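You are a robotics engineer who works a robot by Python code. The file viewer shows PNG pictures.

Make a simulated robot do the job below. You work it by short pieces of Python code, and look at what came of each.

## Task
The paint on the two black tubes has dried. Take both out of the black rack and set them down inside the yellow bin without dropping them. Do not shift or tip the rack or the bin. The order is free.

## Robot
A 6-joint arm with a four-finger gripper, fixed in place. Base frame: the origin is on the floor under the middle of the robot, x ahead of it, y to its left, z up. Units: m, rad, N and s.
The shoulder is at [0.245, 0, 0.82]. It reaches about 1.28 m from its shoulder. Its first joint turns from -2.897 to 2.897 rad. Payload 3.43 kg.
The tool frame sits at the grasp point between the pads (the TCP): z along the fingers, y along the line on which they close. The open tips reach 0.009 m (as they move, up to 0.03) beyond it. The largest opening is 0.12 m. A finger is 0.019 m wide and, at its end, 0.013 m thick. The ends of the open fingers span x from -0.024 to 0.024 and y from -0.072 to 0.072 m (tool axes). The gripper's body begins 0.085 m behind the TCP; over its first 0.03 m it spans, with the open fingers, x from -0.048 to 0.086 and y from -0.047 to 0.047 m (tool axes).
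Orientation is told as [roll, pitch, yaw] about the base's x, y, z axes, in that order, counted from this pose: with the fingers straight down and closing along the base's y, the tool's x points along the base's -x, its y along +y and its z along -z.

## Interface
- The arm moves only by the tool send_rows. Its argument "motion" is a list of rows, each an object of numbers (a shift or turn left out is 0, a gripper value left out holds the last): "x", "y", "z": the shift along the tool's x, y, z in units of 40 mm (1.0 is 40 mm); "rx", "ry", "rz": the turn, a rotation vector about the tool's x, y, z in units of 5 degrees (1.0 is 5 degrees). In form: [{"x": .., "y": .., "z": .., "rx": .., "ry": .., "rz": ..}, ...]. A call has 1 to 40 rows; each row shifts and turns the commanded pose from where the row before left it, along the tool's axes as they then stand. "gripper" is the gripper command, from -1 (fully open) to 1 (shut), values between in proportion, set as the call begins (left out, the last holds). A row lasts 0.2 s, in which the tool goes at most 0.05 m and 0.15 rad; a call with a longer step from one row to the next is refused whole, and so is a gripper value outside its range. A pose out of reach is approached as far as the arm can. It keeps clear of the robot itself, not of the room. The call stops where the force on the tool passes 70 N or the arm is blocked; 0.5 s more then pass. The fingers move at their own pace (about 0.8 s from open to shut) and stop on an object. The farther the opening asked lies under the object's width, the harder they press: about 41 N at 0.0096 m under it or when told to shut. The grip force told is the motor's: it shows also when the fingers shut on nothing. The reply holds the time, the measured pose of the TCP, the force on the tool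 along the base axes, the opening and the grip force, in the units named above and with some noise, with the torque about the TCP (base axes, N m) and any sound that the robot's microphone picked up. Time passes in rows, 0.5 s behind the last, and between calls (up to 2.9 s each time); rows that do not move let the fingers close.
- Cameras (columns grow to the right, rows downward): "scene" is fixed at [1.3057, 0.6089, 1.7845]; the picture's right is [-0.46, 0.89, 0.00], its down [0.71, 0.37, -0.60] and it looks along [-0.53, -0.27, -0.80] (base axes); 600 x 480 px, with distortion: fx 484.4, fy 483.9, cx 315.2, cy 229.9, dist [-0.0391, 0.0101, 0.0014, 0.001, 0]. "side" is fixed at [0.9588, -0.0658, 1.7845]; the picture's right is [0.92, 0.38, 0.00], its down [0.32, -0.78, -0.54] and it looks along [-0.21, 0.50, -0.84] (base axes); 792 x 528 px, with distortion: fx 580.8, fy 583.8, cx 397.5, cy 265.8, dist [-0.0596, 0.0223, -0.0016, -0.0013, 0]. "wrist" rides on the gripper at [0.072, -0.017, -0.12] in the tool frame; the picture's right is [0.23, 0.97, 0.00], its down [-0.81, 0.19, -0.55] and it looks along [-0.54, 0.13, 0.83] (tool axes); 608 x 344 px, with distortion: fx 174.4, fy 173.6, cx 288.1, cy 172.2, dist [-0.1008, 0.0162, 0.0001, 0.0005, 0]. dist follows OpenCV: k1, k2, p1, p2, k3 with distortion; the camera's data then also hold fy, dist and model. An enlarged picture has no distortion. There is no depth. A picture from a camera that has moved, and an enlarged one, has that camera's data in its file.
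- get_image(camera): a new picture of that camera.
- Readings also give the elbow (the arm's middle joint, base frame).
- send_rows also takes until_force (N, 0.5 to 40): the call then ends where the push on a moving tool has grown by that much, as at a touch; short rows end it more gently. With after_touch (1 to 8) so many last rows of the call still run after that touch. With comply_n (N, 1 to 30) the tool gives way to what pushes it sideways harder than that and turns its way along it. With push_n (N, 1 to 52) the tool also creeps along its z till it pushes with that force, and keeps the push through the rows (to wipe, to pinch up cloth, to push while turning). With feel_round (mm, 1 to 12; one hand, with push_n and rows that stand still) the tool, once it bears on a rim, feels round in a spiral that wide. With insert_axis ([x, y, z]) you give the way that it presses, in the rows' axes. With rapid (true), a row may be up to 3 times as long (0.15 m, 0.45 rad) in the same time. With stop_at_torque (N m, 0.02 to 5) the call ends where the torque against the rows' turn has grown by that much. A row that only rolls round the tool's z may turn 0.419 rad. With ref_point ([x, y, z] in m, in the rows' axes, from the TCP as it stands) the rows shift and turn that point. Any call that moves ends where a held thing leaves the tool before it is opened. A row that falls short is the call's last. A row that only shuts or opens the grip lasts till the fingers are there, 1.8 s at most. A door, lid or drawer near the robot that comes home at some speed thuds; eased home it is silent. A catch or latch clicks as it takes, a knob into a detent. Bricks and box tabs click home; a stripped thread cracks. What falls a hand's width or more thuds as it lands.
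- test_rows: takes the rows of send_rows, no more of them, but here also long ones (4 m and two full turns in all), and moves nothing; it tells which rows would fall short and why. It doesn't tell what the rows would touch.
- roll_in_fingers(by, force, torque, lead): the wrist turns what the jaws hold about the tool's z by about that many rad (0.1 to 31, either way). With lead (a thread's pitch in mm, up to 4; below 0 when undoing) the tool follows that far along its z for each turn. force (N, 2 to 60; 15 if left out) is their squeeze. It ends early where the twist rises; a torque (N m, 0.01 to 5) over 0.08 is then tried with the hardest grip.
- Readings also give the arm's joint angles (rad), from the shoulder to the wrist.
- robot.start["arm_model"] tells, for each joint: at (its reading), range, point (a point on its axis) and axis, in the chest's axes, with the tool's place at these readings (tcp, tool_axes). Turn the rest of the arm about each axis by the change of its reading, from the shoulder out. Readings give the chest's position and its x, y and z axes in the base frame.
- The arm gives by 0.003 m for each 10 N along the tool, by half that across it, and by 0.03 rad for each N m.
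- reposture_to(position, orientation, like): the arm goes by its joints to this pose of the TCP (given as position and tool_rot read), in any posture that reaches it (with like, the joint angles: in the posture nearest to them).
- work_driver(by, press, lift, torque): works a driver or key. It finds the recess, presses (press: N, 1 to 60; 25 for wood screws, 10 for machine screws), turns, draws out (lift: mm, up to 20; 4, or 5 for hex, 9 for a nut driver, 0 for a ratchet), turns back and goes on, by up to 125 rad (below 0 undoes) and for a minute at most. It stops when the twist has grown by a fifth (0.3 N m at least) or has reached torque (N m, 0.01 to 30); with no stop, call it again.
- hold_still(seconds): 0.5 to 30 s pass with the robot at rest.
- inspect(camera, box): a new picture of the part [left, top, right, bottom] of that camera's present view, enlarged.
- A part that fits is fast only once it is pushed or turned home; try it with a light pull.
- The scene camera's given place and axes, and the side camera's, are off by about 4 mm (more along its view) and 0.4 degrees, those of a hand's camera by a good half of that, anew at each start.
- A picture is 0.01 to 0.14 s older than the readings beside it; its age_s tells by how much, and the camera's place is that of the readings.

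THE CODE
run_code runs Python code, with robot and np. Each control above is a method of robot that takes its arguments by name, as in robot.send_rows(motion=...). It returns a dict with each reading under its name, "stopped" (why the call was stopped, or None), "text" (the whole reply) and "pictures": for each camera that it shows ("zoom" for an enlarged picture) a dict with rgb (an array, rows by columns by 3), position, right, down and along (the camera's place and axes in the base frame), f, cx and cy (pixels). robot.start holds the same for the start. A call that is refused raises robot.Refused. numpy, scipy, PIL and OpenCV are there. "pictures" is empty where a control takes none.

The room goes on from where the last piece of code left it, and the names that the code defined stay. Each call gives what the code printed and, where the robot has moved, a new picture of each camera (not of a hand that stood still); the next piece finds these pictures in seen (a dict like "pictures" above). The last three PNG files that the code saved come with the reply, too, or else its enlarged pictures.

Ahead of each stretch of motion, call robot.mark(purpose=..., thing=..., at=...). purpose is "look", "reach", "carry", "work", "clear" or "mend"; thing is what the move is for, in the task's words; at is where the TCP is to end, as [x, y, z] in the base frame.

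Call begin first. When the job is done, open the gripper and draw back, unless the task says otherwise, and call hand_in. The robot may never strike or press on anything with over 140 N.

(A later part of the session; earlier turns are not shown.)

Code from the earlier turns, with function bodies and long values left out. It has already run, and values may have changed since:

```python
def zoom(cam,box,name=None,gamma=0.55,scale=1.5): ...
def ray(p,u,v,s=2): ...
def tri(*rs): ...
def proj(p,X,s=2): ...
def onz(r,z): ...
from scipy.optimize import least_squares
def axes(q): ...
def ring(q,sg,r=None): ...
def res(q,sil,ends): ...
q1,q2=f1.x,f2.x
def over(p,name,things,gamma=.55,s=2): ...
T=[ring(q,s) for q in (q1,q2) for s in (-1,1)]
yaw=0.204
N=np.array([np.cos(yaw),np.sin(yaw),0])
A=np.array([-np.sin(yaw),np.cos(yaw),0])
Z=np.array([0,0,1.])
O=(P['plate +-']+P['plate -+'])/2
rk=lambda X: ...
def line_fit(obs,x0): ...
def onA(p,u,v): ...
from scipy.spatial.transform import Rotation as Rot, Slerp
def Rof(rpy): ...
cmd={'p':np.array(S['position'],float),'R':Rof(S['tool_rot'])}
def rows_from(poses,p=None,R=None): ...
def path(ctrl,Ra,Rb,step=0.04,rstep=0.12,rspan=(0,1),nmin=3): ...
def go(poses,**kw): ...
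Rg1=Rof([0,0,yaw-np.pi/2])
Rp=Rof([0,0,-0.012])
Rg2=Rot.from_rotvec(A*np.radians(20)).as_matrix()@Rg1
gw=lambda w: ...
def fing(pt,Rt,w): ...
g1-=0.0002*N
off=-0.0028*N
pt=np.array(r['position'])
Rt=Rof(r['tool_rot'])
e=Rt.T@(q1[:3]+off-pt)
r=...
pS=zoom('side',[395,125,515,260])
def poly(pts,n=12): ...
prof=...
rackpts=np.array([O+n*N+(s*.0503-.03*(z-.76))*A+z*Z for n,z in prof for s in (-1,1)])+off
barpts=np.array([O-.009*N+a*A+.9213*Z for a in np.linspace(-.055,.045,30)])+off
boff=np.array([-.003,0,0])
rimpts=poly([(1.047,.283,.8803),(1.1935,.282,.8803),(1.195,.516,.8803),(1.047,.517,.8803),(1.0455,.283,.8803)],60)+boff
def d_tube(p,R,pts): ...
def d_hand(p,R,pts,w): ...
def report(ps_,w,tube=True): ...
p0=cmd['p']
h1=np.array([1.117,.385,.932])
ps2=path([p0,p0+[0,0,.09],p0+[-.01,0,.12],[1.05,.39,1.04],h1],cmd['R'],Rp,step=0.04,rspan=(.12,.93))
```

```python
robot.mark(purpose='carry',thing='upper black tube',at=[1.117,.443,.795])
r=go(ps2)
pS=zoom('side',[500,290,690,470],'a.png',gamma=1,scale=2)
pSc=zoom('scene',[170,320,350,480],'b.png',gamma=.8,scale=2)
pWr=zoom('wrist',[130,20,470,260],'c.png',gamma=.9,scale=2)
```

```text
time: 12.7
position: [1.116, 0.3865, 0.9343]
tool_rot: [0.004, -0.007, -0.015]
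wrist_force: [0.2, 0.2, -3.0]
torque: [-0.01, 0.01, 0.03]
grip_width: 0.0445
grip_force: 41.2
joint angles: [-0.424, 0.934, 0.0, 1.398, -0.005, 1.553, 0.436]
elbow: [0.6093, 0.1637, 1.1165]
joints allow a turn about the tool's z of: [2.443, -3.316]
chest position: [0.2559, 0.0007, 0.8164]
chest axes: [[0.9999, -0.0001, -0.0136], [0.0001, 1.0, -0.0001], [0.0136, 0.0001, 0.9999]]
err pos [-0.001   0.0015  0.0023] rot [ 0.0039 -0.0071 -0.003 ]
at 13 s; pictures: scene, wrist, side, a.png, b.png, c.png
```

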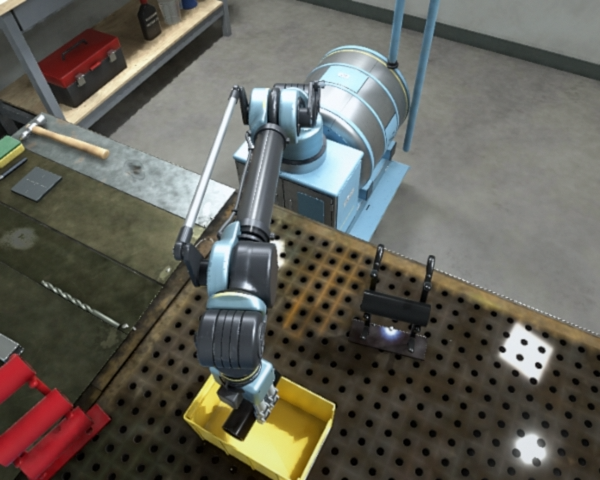

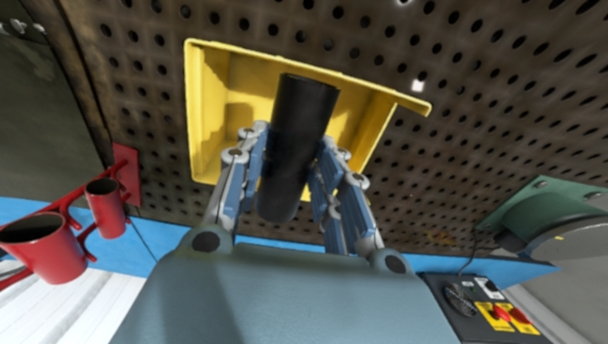

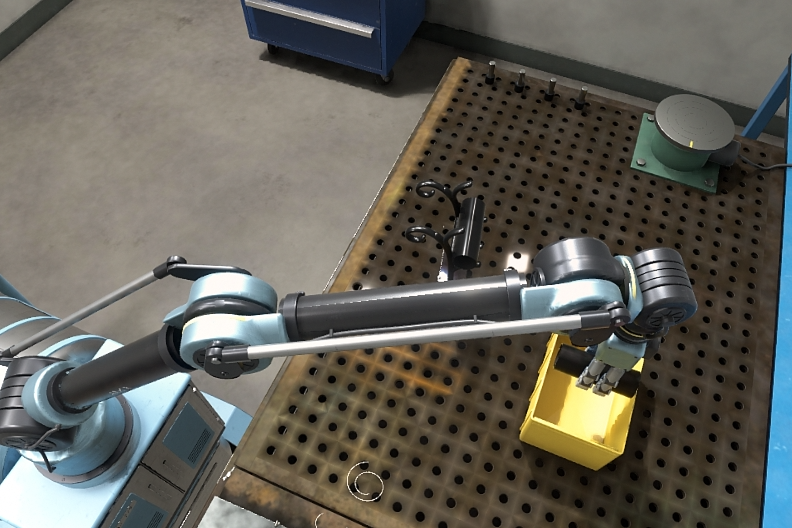

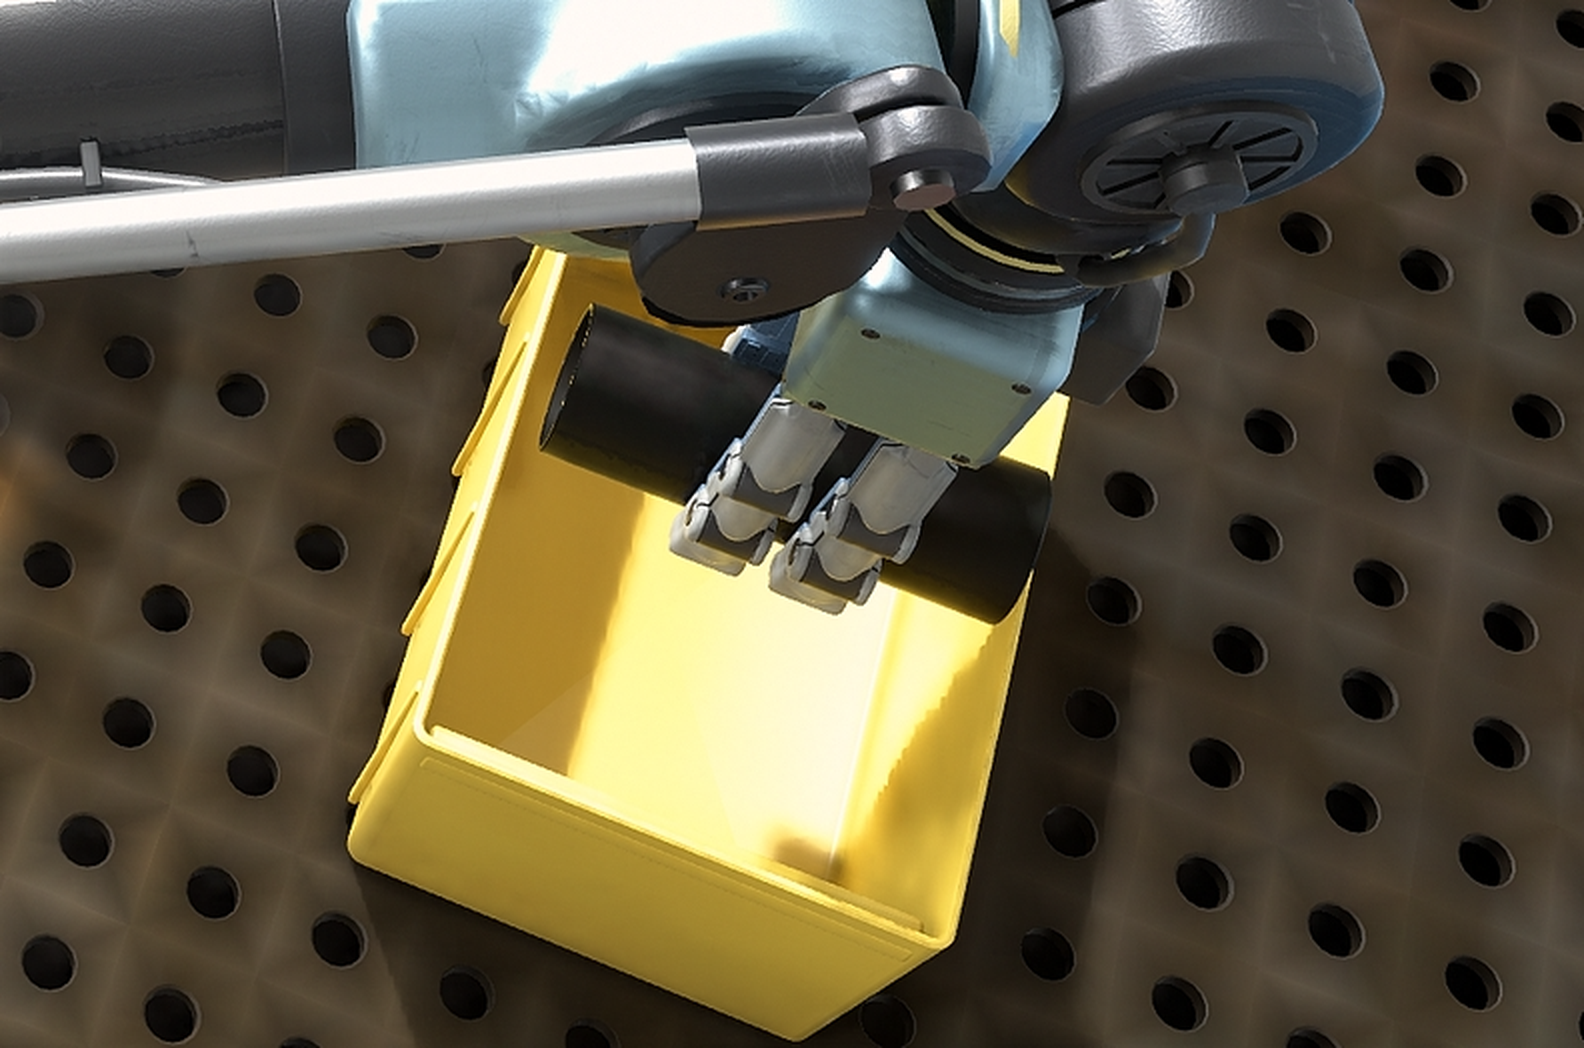

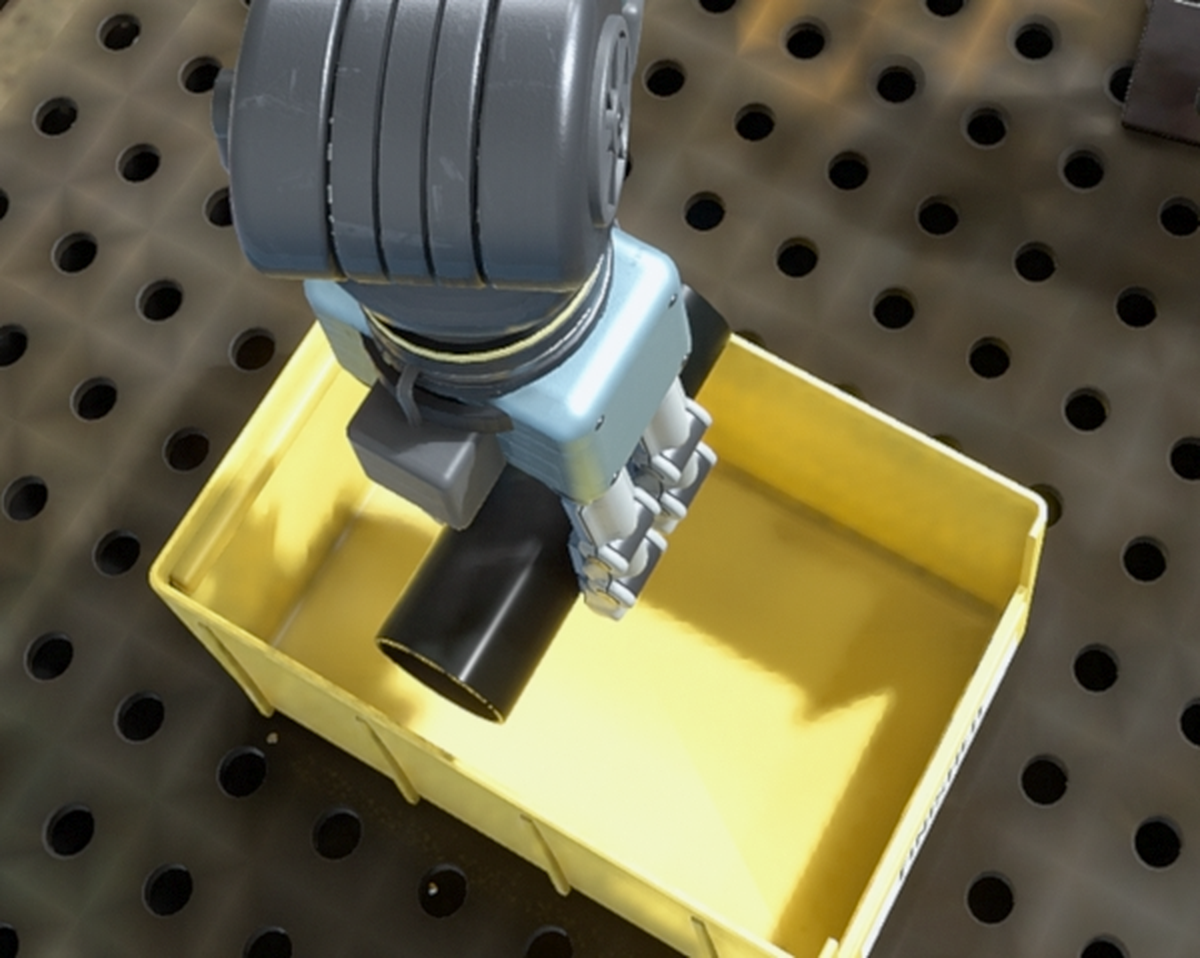

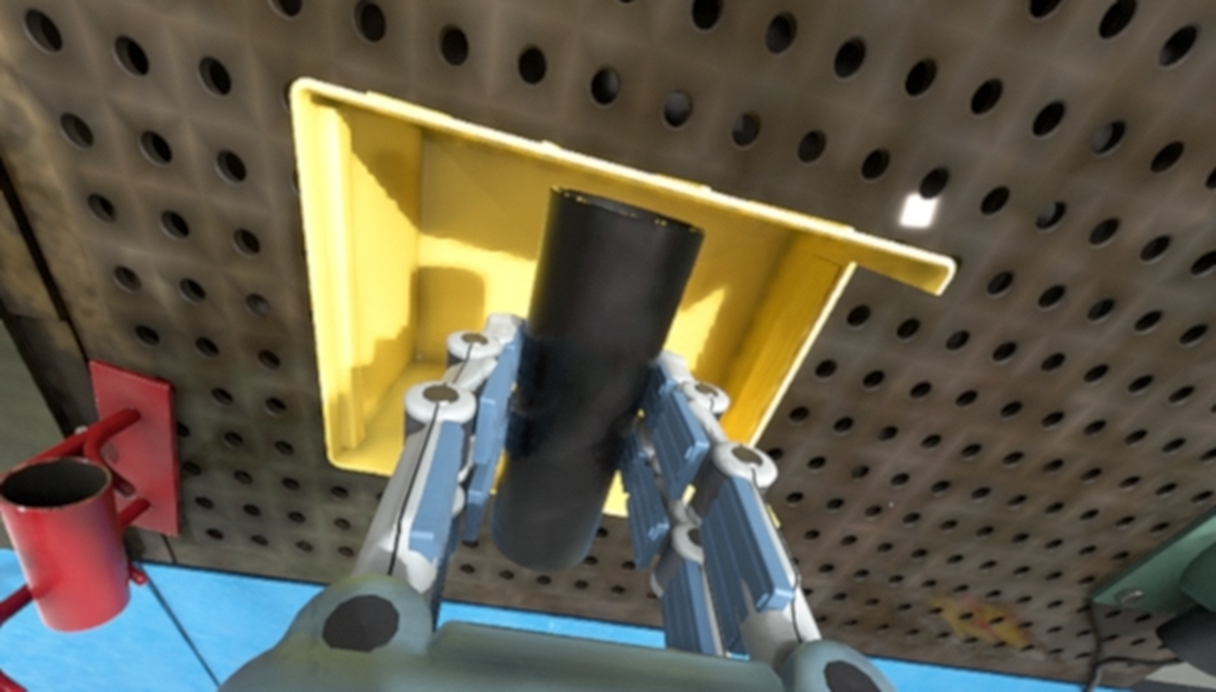

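```python
sil=[(pS,610,309),(pS,715,348),(pS,552,456),(pS,680,505),(pS,890,585),(pS,980,620),(pS,1030,467),(pSc,385,627),(pSc,438,537),(pSc,510,711),(pSc,570,605),(pSc,718,357)]
en=[(pS,540,436,1),(pS,556,368,1),(pS,578,322,1),(pS,1050,495,-1),(pS,1037,555,-1),(pS,1010,608,-1),(pSc,715,308,1),(pSc,690,288,1),(pSc,440,694,-1),(pSc,445,667,-1),(pSc,400,666,-1)]
f=least_squares(res,[1.12,.385,.92,np.pi/2,0,.0223,.128],args=(sil,en),x_scale=[.01,.01,.01,.1,.1,.01,.01]);qh=f.x
print(qh,qh[3]-np.pi/2,f.fun.round(1))
for u,v in [(330,93),(600,170),(920,257)]: print('wrist rim -x inner',onz(ray(pWr,u,v),.8803))
for u,v in [(345,468),(385,476),(615,514)]: print('wrist rim +x outer',onz(ray(pWr,u,v),.8803))
print('wrist tube end',onz(ray(pWr,553,188),.92),onz(ray(pWr,704,230),.92),pWr['position'])
for u,v in [(296,160),(322,420),(953,272)]: print('wrist y outer',onz(ray(pWr,u,v),.8803))
print('wrist floor corner',onz(ray(pWr,419,358),.758),onz(ray(pWr,421,140),.758))
```

```text
[1.1178 0.3865 0.9137 1.5544 0.0047 0.022  0.1286] -0.016354867252718286 [ 0.6  0.7  0.1  0.1 -0.1 -0.   0.3 -0.3  0.4 -0.2 -0.8 -0.2  0.2  1.2
  0.5  0.6  0.4  0.8  0.8  0.8  0.9  0.2  1. ]
wrist rim -x inner [1.0428 0.2902 0.8803]
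wrist rim -x inner [1.0442 0.3784 0.8803]
wrist rim -x inner [1.0448 0.5036 0.8803]
wrist rim +x outer [1.1955 0.2843 0.8803]
wrist rim +x outer [1.1964 0.3039 0.8803]
wrist rim +x outer [1.1966 0.4265 0.8803]
wrist tube end [1.0505 0.3647 0.92  ] [1.0512 0.4083 0.92  ] [1.0424 0.3679 1.0541]
wrist y outer [1.0636 0.2775 0.8803]
wrist y outer [1.1684 0.2758 0.8803]
wrist y outer [1.0468 0.5196 0.8803]
wrist floor corner [1.1866 0.2855 0.758 ] [1.0535 0.2837 0.758 ]
at 13 s; pictures: none, as the robot has not moved
```

```python
p0=cmd['p'];l1=np.array([1.1195,.441,.809])
ps3=path([p0,[1.1192,.392,.89],[1.1195,.441,.86],l1],cmd['R'],Rp,step=0.025)
report(ps3,.045)
t=robot.test_rows(motion=rows_from(ps3))['text'];print(t)
assert 'every row' in t
r=go(ps3)
if not r['stopped'] and np.linalg.norm(np.array(r['wrist_force'])-[0,0,-2.5])<3:
    r=go([(l1-[0,0,.003*(i+1)],Rp) for i in range(7)],until_force=3)
pS=zoom('side',[500,290,690,470],'a.png',gamma=1,scale=2)
pSc=zoom('scene',[170,320,350,480],'b.png',gamma=.8,scale=2)
```

```text
[1.1173 0.386  0.9271] tube-rack 0.193 tube-rim 0.014 hand-rack 0.184 bar 0.229 rim 0.051 reach 1.016
[1.1178 0.3899 0.9156] tube-rack 0.192 tube-rim 0.009 hand-rack 0.178 bar 0.224 rim 0.048 reach 1.014
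[1.1184 0.3989 0.8986] tube-rack 0.191 tube-rim 0.009 hand-rack 0.169 bar 0.217 rim 0.047 reach 1.013
[1.1189 0.4108 0.8808] tube-rack 0.186 tube-rim 0.008 hand-rack 0.161 bar 0.212 rim 0.046 reach 1.012
[1.1192 0.4228 0.8631] tube-rack 0.180 tube-rim 0.012 hand-rack 0.155 bar 0.208 rim 0.046 reach 1.012
[1.1194 0.433  0.8443] tube-rack 0.177 tube-rim 0.029 hand-rack 0.152 bar 0.205 rim 0.040 reach 1.012
[1.1195 0.4392 0.826 ] tube-rack 0.176 tube-rim 0.047 hand-rack 0.151 bar 0.205 rim 0.031 reach 1.010
[1.1195 0.4408 0.814 ] tube-rack 0.177 tube-rim 0.059 hand-rack 0.151 bar 0.205 rim 0.019 reach 1.008
[1.1195 0.441  0.809 ] tube-rack 0.178 tube-rim 0.064 hand-rack 0.151 bar 0.205 rim 0.014 reach 1.007
every row is in reach
time: 14.9
position: [1.1189, 0.4422, 0.8114]
tool_rot: [0.004, -0.007, -0.015]
wrist_force: [0.1, -0.6, -2.8]
torque: [0.0, -0.03, 0.0]
grip_width: 0.0445
grip_force: 40.9
joint angles: [-0.475, 1.012, 0.0, 1.602, -0.005, 1.553, 0.489]
elbow: [0.6208, 0.1948, 1.0843]
joints allow a turn about the tool's z of: [2.443, -3.491]
chest position: [0.2559, 0.0007, 0.8164]
chest axes: [[0.9999, -0.0001, -0.0136], [0.0001, 1.0, -0.0001], [0.0136, 0.0001, 0.9999]]
err pos [-0.0006  0.0012  0.0024] rot [ 0.0039 -0.0071 -0.003 ]
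time: 16.3
position: [1.1189, 0.4398, 0.8032]
tool_rot: [0.004, -0.005, -0.015]
wrist_force: [0.2, -0.9, -0.4]
torque: [-0.01, 0.04, -0.01]
grip_width: 0.0445
grip_force: 41.2
joint angles: [-0.473, 1.012, 0.0, 1.621, -0.005, 1.555, 0.487]
elbow: [0.6208, 0.1948, 1.0843]
joints allow a turn about the tool's z of: [2.443, -3.491]
chest position: [0.2559, 0.0006, 0.8164]
chest axes: [[0.9999, -0.0001, -0.0135], [0.0001, 1.0, -0.0001], [0.0135, 0.0001, 0.9999]]
stopped in row 5: the force on the tool changed by as much as was asked; the commanded pose now lies on the row's line, as far along as the tool got
err pos [-0.0006 -0.0012  0.0152] rot [ 0.0039 -0.0051 -0.003 ]
at 16 s; pictures: scene, wrist, side, a.png, b.png
```

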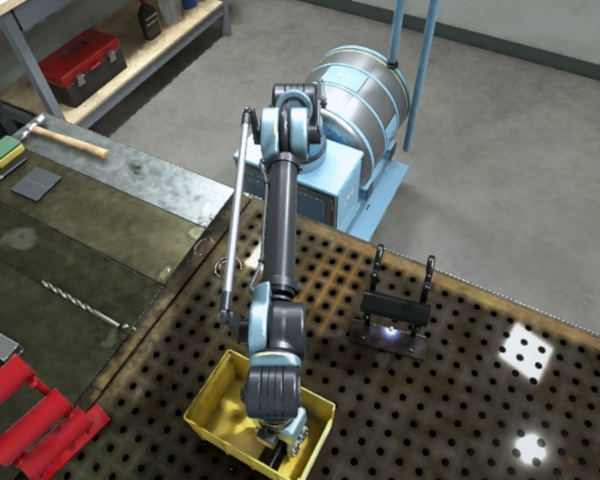

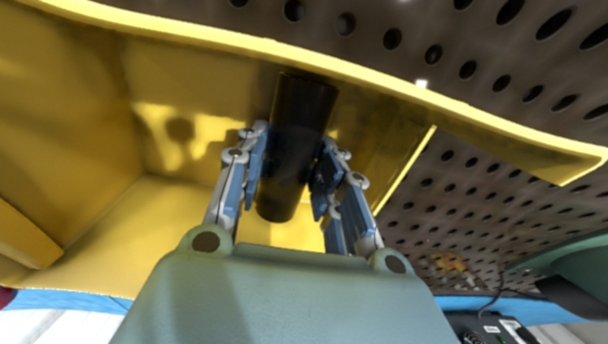

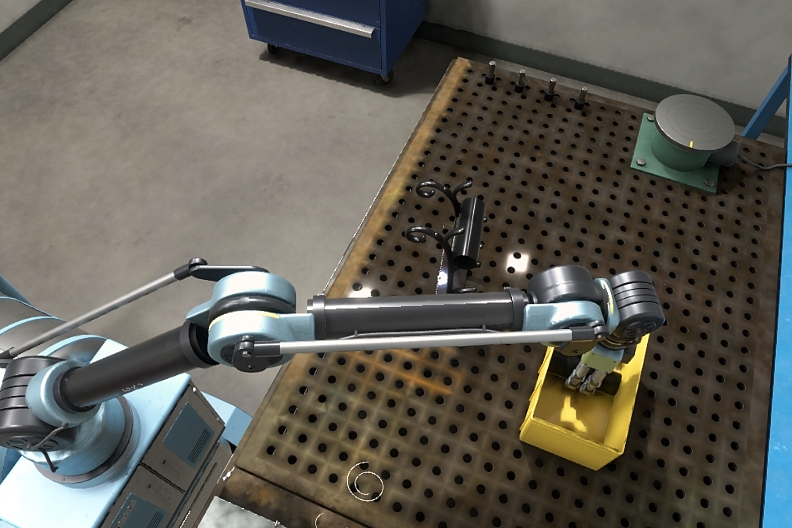

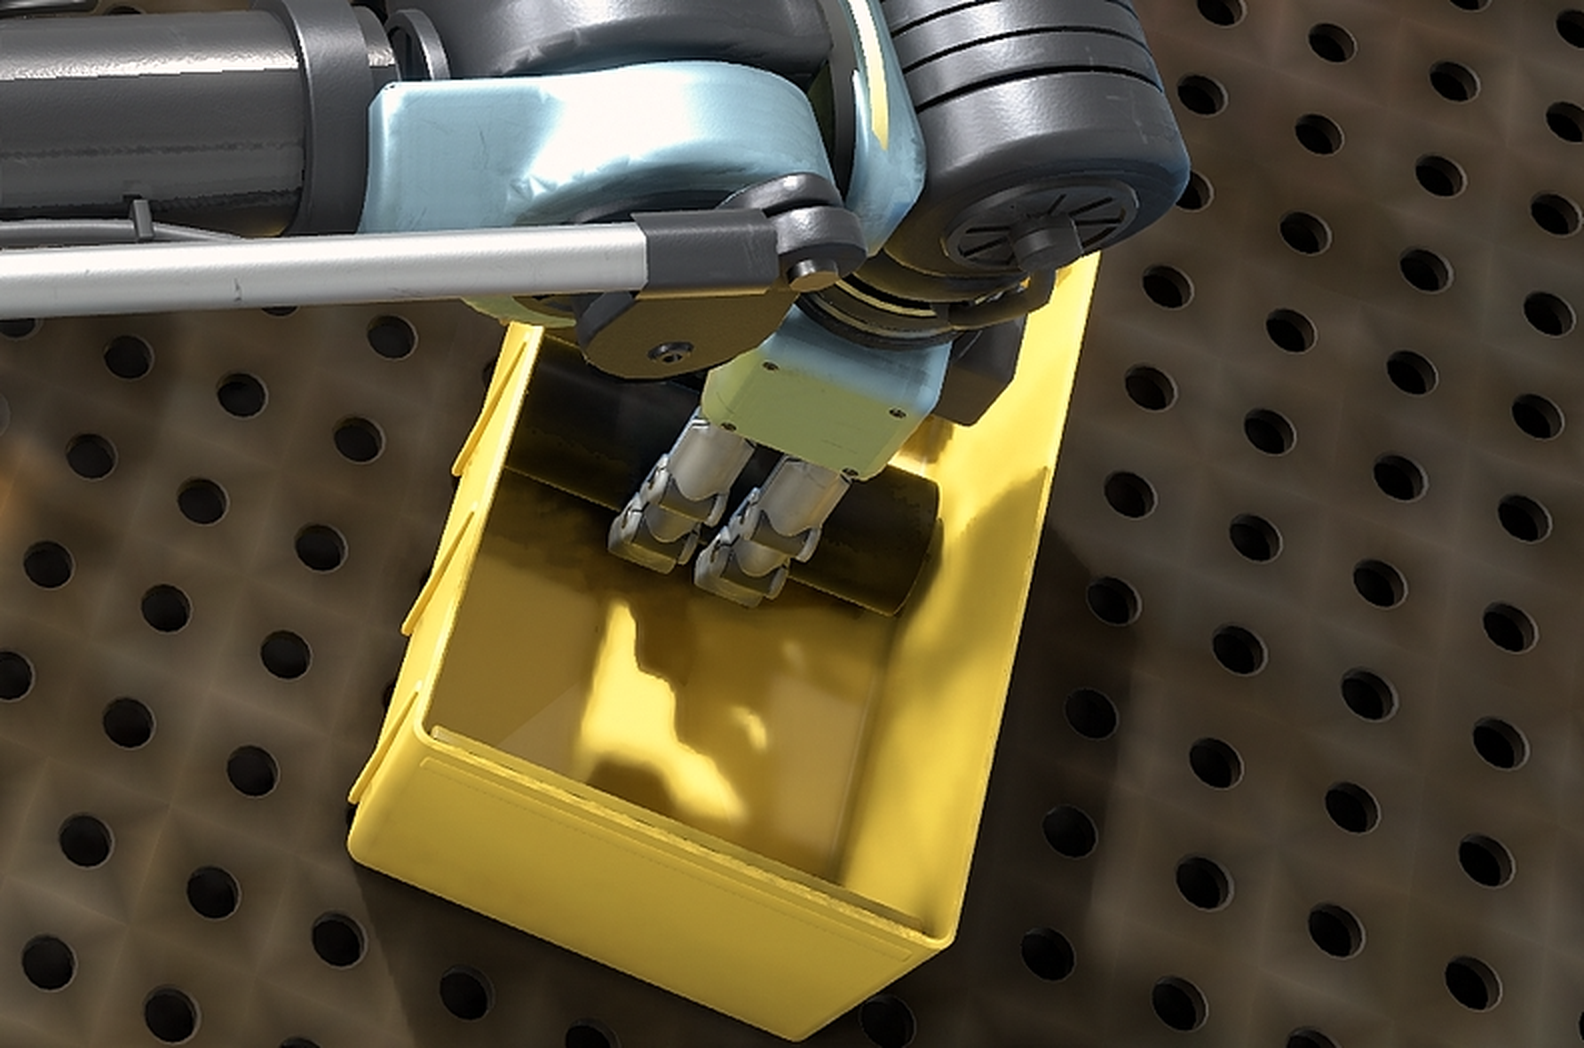

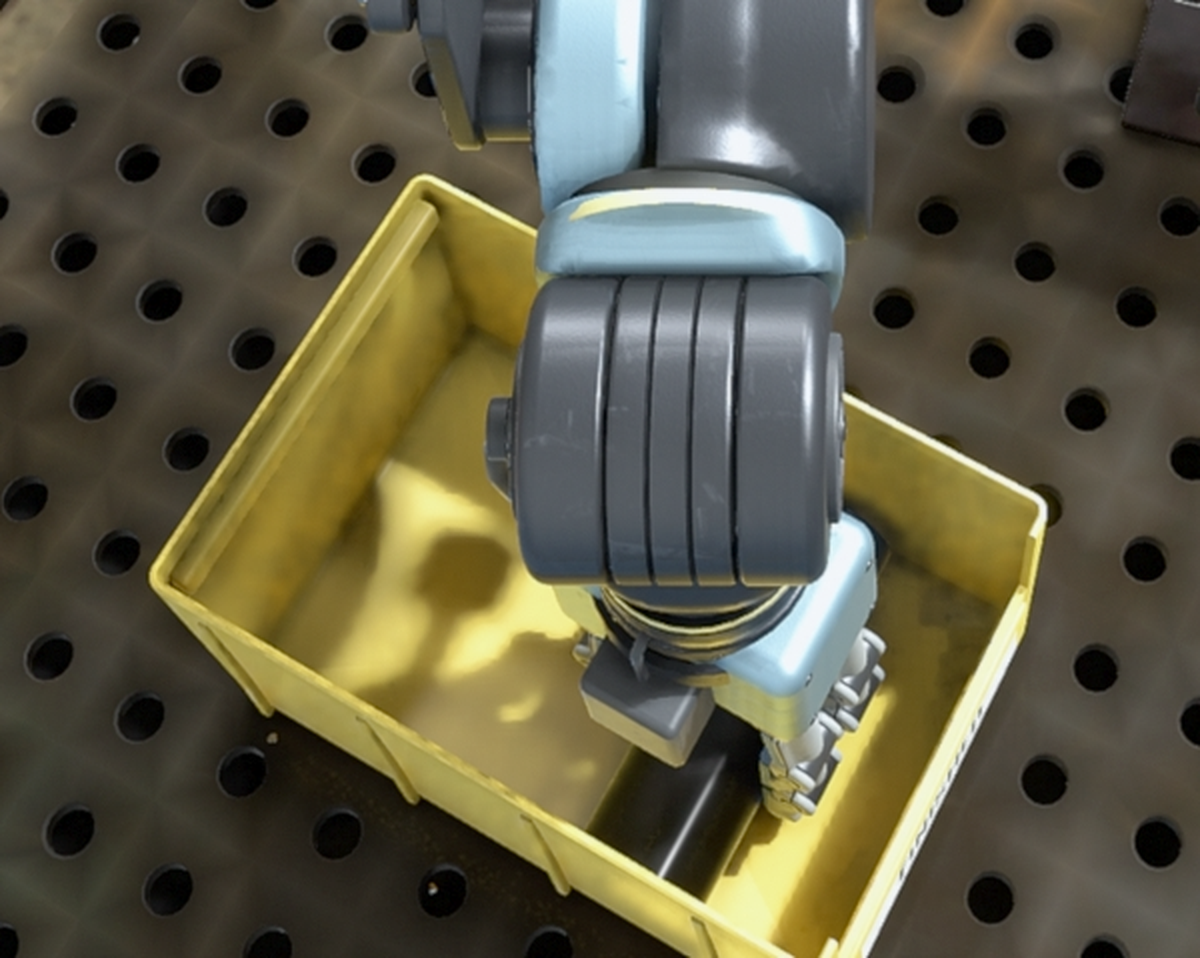

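```python
cmd['p']=np.array([1.1195,.441,.802])
off=-0.0028*N+0.003*Z
rackpts[:,2]+=.003;barpts[:,2]+=.003;rimpts[:,2]+=.006
c2=q2[:3]+off
pre2=c2-.08*Rg2[:,2]
p0=cmd['p']
ps4=path([p0,p0+[0,0,.09],[1.125,.40,.97],[1.08,.38,1.03],pre2+.10*N+[0,0,.03],pre2-.07*Rg2[:,2],pre2],cmd['R'],Rg2,step=0.04,rstep=.135,rspan=(.25,.9))
report(ps4,.062,False);print(robot.test_rows(motion=rows_from(ps4))['text'])
t1pts=np.array([[x,.441,.789] for x in np.linspace(1.055,1.18,20)])
print([round(d_hand(p,R,t1pts,.062)-.0223,4) for p,R in ps4[:6]])
```

```text
[1.1195 0.4409 0.8073]  hand-rack 0.151 bar 0.205 rim 0.006 reach 1.006
[1.1196 0.4403 0.8203]  hand-rack 0.151 bar 0.205 rim 0.019 reach 1.009
[1.1195 0.4382 0.8408]  hand-rack 0.151 bar 0.205 rim 0.026 reach 1.013
[1.1189 0.4347 0.8634]  hand-rack 0.153 bar 0.206 rim 0.030 reach 1.017
[1.1172 0.4307 0.8859]  hand-rack 0.156 bar 0.208 rim 0.034 reach 1.021
[1.1136 0.4271 0.9082]  hand-rack 0.161 bar 0.211 rim 0.042 reach 1.023
[1.1077 0.4252 0.9302]  hand-rack 0.168 bar 0.216 rim 0.039 reach 1.027
[1.0988 0.426  0.9512]  hand-rack 0.174 bar 0.221 rim 0.044 reach 1.031
[1.087  0.4301 0.9704]  hand-rack 0.168 bar 0.225 rim 0.057 reach 1.036
[1.0732 0.4375 0.987 ]  hand-rack 0.158 bar 0.224 rim 0.071 reach 1.040
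[1.058  0.4472 1.0011]  hand-rack 0.147 bar 0.205 rim 0.082 reach 1.045
[1.042  0.4586 1.0129]  hand-rack 0.139 bar 0.186 rim 0.092 reach 1.049
[1.0256 0.4709 1.023 ]  hand-rack 0.127 bar 0.169 rim 0.099 reach 1.053
[1.0087 0.4838 1.0315]  hand-rack 0.109 bar 0.154 rim 0.105 reach 1.056
[0.9913 0.4968 1.0388]  hand-rack 0.088 bar 0.143 rim 0.112 reach 1.058
[0.9734 0.5098 1.0448]  hand-rack 0.071 bar 0.136 rim 0.120 reach 1.058
[0.9548 0.5223 1.0496]  hand-rack 0.061 bar 0.132 rim 0.130 reach 1.056
[0.9353 0.5338 1.0527]  hand-rack 0.048 bar 0.127 rim 0.141 reach 1.052
[0.9147 0.5436 1.0532]  hand-rack 0.032 bar 0.121 rim 0.154 reach 1.044
[0.8934 0.5499 1.0485]  hand-rack 0.023 bar 0.111 rim 0.165 reach 1.031
[0.877  0.5507 1.0364]  hand-rack 0.016 bar 0.094 rim 0.169 reach 1.014
[0.8703 0.5498 1.0253]  hand-rack 0.016 bar 0.082 rim 0.168 reach 1.004
[0.8683 0.5494 1.0204]  hand-rack 0.016 bar 0.077 rim 0.166 reach 1.001
would fall short: row 9, 10, 11, 13 (row 9: the arm is stretched; short by 0.004 m and 0.017 rad; another posture of the arm reaches the last pose)
[np.float64(0.0084), np.float64(0.0078), np.float64(0.0131), np.float64(0.0284), np.float64(0.0476), np.float64(0.0685)]
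at 16 s; pictures: scene, wrist, side
```

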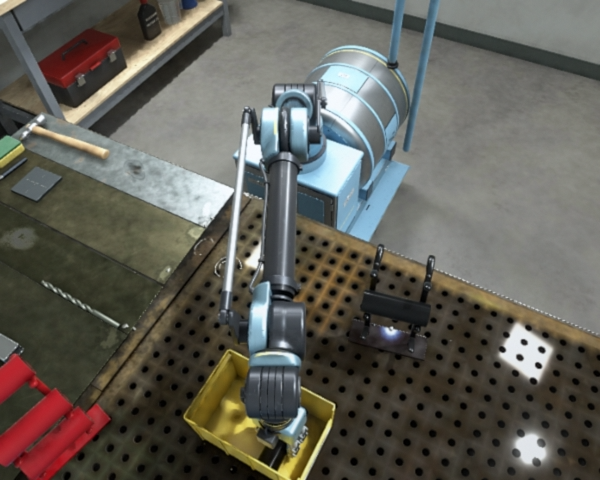

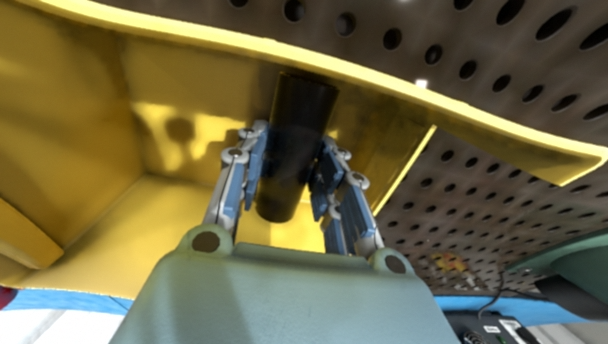

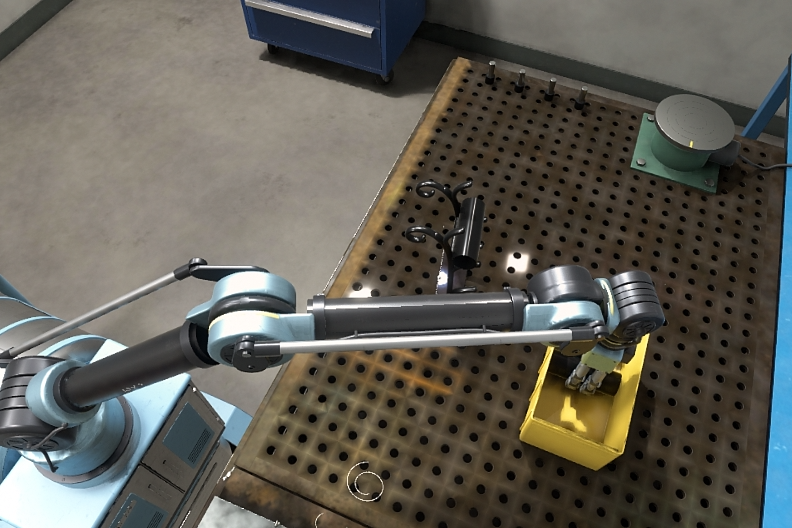

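```python
from scipy.interpolate import PchipInterpolator
def Rwt(w,tilt):
    return Rot.from_rotvec(A*np.radians(tilt)).as_matrix()@Rof([0,0,-.012+w*(yaw-np.pi/2+.012)])
def spath(W,step=0.035,rstep=0.135,ramp0=3,ramp1=3):
    W=np.array(W,float);d=np.r_[0,np.cumsum(np.linalg.norm(np.diff(W[:,:3],axis=0),axis=1))]
    C=PchipInterpolator(d,W)(np.linspace(0,d[-1],800));D=np.diff(C,axis=0)
    cost=np.r_[0,np.cumsum(((np.linalg.norm(D[:,:3],axis=1)/step)**4+(np.hypot(D[:,3]*1.355,np.radians(D[:,4]))/rstep)**4)**.25)]
    for n in range(3,60):
        v=np.array([min(1,(i+.7)/ramp0,(n-i-.3)/ramp1) for i in range(n)])
        if v.sum()>=cost[-1]: break
    s=np.cumsum(v)/v.sum()*cost[-1]
    Q=np.stack([np.interp(s,cost,C[:,j]) for j in range(5)],1)
    return [(q[:3],Rwt(q[3],q[4])) for q in Q]
TILT=16
Rg2=Rwt(1,TILT);pre2=c2-.07*Rg2[:,2]
ps4=spath([(*cmd['p'],0,0),(1.119,.438,.845,0,0),(1.108,.425,.905,.02,0),(1.075,.425,.955,.2,0),(1.01,.465,.99,.55,0),(.94,.52,1.012,.88,2),(.888,.547,1.022,1,10.5),(*pre2,1,TILT)],step=.038)
report(ps4,.062,False);print(robot.test_rows(motion=rows_from(ps4))['text'])
print([round(d_hand(p,R,t1pts,.062)-.0223,4) for p,R in ps4[:6]])
t2pts=np.array([c2+a*A for a in np.linspace(-.064,.064,20)])
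print([round(d_hand(p,R,t2pts,.062)-.0223,4) for p,R in ps4[-8:]])
report([(c2-d*Rg2[:,2],Rg2) for d in (.05,.03,.014)],.062,False);report([(c2-.014*Rg2[:,2],Rg2)],.044)
```

```text
[1.1195 0.4408 0.8106]  hand-rack 0.151 bar 0.205 rim 0.009 reach 1.007
[1.1193 0.4393 0.8315]  hand-rack 0.151 bar 0.205 rim 0.025 reach 1.011
[1.1174 0.4341 0.8641]  hand-rack 0.152 bar 0.205 rim 0.030 reach 1.016
[1.1097 0.4253 0.8991]  hand-rack 0.155 bar 0.206 rim 0.039 reach 1.016
[1.0962 0.425  0.9295]  hand-rack 0.160 bar 0.207 rim 0.026 reach 1.015
[1.0807 0.425  0.9495]  hand-rack 0.157 bar 0.205 rim 0.033 reach 1.009
[1.0638 0.4276 0.9637]  hand-rack 0.141 bar 0.198 rim 0.047 reach 1.001
[1.0468 0.4374 0.9738]  hand-rack 0.120 bar 0.187 rim 0.057 reach 0.996
[1.0296 0.4502 0.9819]  hand-rack 0.100 bar 0.167 rim 0.066 reach 0.991
[1.0119 0.4637 0.9892]  hand-rack 0.086 bar 0.144 rim 0.073 reach 0.986
[0.9941 0.4771 0.996 ]  hand-rack 0.077 bar 0.123 rim 0.080 reach 0.982
[0.9765 0.4919 1.002 ]  hand-rack 0.061 bar 0.107 rim 0.087 reach 0.980
[0.9574 0.5077 1.0076]  hand-rack 0.055 bar 0.095 rim 0.097 reach 0.979
[0.934  0.524  1.0135]  hand-rack 0.042 bar 0.085 rim 0.113 reach 0.978
[0.9104 0.5395 1.0194]  hand-rack 0.023 bar 0.080 rim 0.132 reach 0.984
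[0.8844 0.5472 1.0217]  hand-rack 0.017 bar 0.076 rim 0.153 reach 0.987
[0.8672 0.5477 1.0159]  hand-rack 0.017 bar 0.069 rim 0.163 reach 0.982
[0.8604 0.5478 1.0125]  hand-rack 0.016 bar 0.065 rim 0.168 reach 0.980
every row is in reach
[np.float64(0.0082), np.float64(0.0093), np.float64(0.0287), np.float64(0.0591), np.float64(0.0889), np.float64(0.1084)]
[np.float64(0.0695), np.float64(0.0531), np.float64(0.0425), np.float64(0.0326), np.float64(0.03), np.float64(0.0312), np.float64(0.0285), np.float64(0.0283)]
[0.855  0.5466 0.9933]  hand-rack 0.016 bar 0.046 rim 0.163 reach 0.967
[0.8496 0.5455 0.9741]  hand-rack 0.016 bar 0.027 rim 0.158 reach 0.955
[0.8453 0.5446 0.9587]  hand-rack 0.016 bar 0.013 rim 0.156 reach 0.945
[0.8453 0.5446 0.9587] tube-rack -0.000 tube-rim 0.176 hand-rack 0.016 bar 0.009 rim 0.165 reach 0.945
at 16 s; pictures: scene, wrist, side
```

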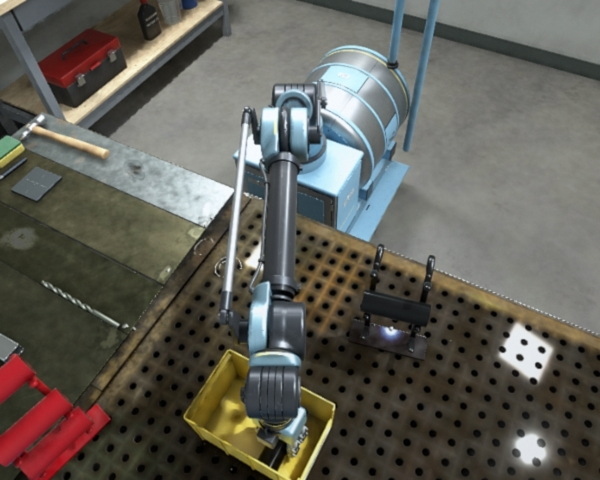

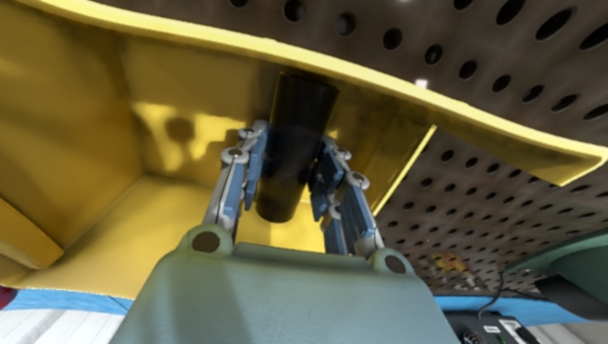

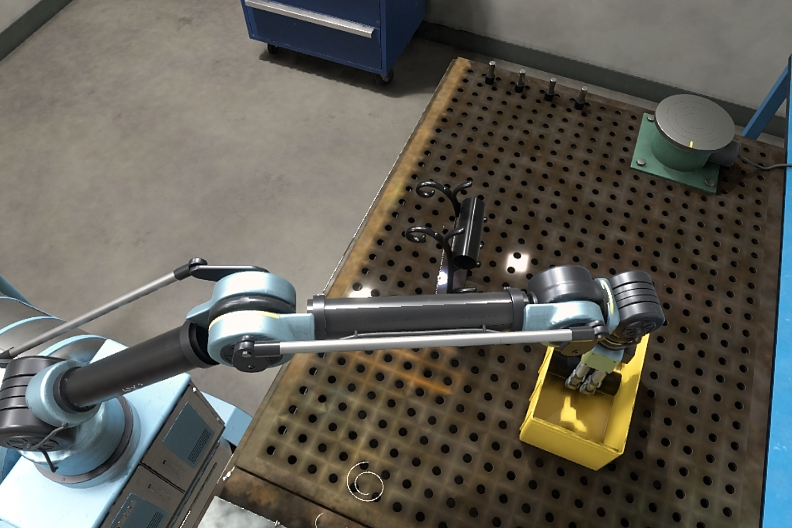

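```python
ps4=spath([(*cmd['p'],0,0),(1.119,.438,.845,0,0),(1.109,.425,.905,.02,0),(1.077,.425,.957,.2,0),(1.012,.47,.99,.55,0),(.943,.528,1.012,.88,2),(.89,.55,1.023,1,10.5),(*pre2,1,TILT)],step=.038)
assert min(d_hand(p,R,rackpts,.062) for p,R in ps4)>.02
assert 'every row' in robot.test_rows(motion=rows_from(ps4))['text']
robot.mark(purpose='clear',thing='upper black tube',at=[float(c) for c in cmd['p']])
r=go([(cmd['p'],cmd['R'])],gripper=gw(0.062))
if r['grip_width']>.058 and not r['stopped']:
    robot.mark(purpose='reach',thing='lower black tube',at=[float(c) for c in c2-.014*Rg2[:,2]])
    r=go(ps4)
pt=np.array(r['position']);Rt=Rof(r['tool_rot'])
pS=zoom('side',[410,130,540,275]);over(pS,'a.png',T[2:]+fing(pt-off,Rt,r['grip_width']))
pSc=zoom('scene',[335,230,465,345]);over(pSc,'b.png',T[2:]+fing(pt-off,Rt,r['grip_width']))
pWr=zoom('wrist',[190,45,400,225]);over(pWr,'c.png',[t+off for t in T[2:]]+fing(pt,Rt,r['grip_width'])+[barpts])
```

```text
time: 16.9
position: [1.1182, 0.4408, 0.803]
tool_rot: [0.0, -0.002, -0.013]
wrist_force: [0.5, -0.1, -0.3]
mean force: [0.26, -0.12, -0.19]
torque: [-0.01, -0.01, -0.01]
grip_width: 0.0618
grip_force: 0.0
joint angles: [-0.475, 1.016, 0.0, 1.62, -0.005, 1.557, 0.487]
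elbow: [0.6176, 0.1922, 1.0813]
joints allow a turn about the tool's z of: [2.443, -3.491]
chest position: [0.2558, 0.0006, 0.8164]
chest axes: [[0.9999, 0.0, -0.0135], [0.0, 1.0, -0.0001], [0.0135, 0.0001, 0.9999]]
err pos [-0.0013 -0.0002  0.001 ] rot [-0.    -0.002 -0.001]
time: 21.1
position: [0.8593, 0.5482, 1.0144]
tool_rot: [-0.279, -0.005, -1.363]
wrist_force: [-0.3, 0.1, 0.1]
torque: [0.01, -0.01, -0.01]
grip_width: 0.0618
grip_force: 0.1
joint angles: [-0.705, 0.733, 0.0, 1.412, 0.122, 1.805, 2.084]
elbow: [0.4991, 0.2164, 1.1884]
joints allow a turn about the tool's z of: [0.873, -5.061]
chest position: [0.2558, 0.0006, 0.8164]
chest axes: [[0.9999, 0.0, -0.0134], [0.0, 1.0, -0.0001], [0.0134, 0.0001, 0.9999]]
err pos [-0.0011  0.0004  0.0019] rot [-0.0048 -0.0013  0.0038]
at 21 s; pictures: scene, wrist, side, a.png, b.png, c.png
```

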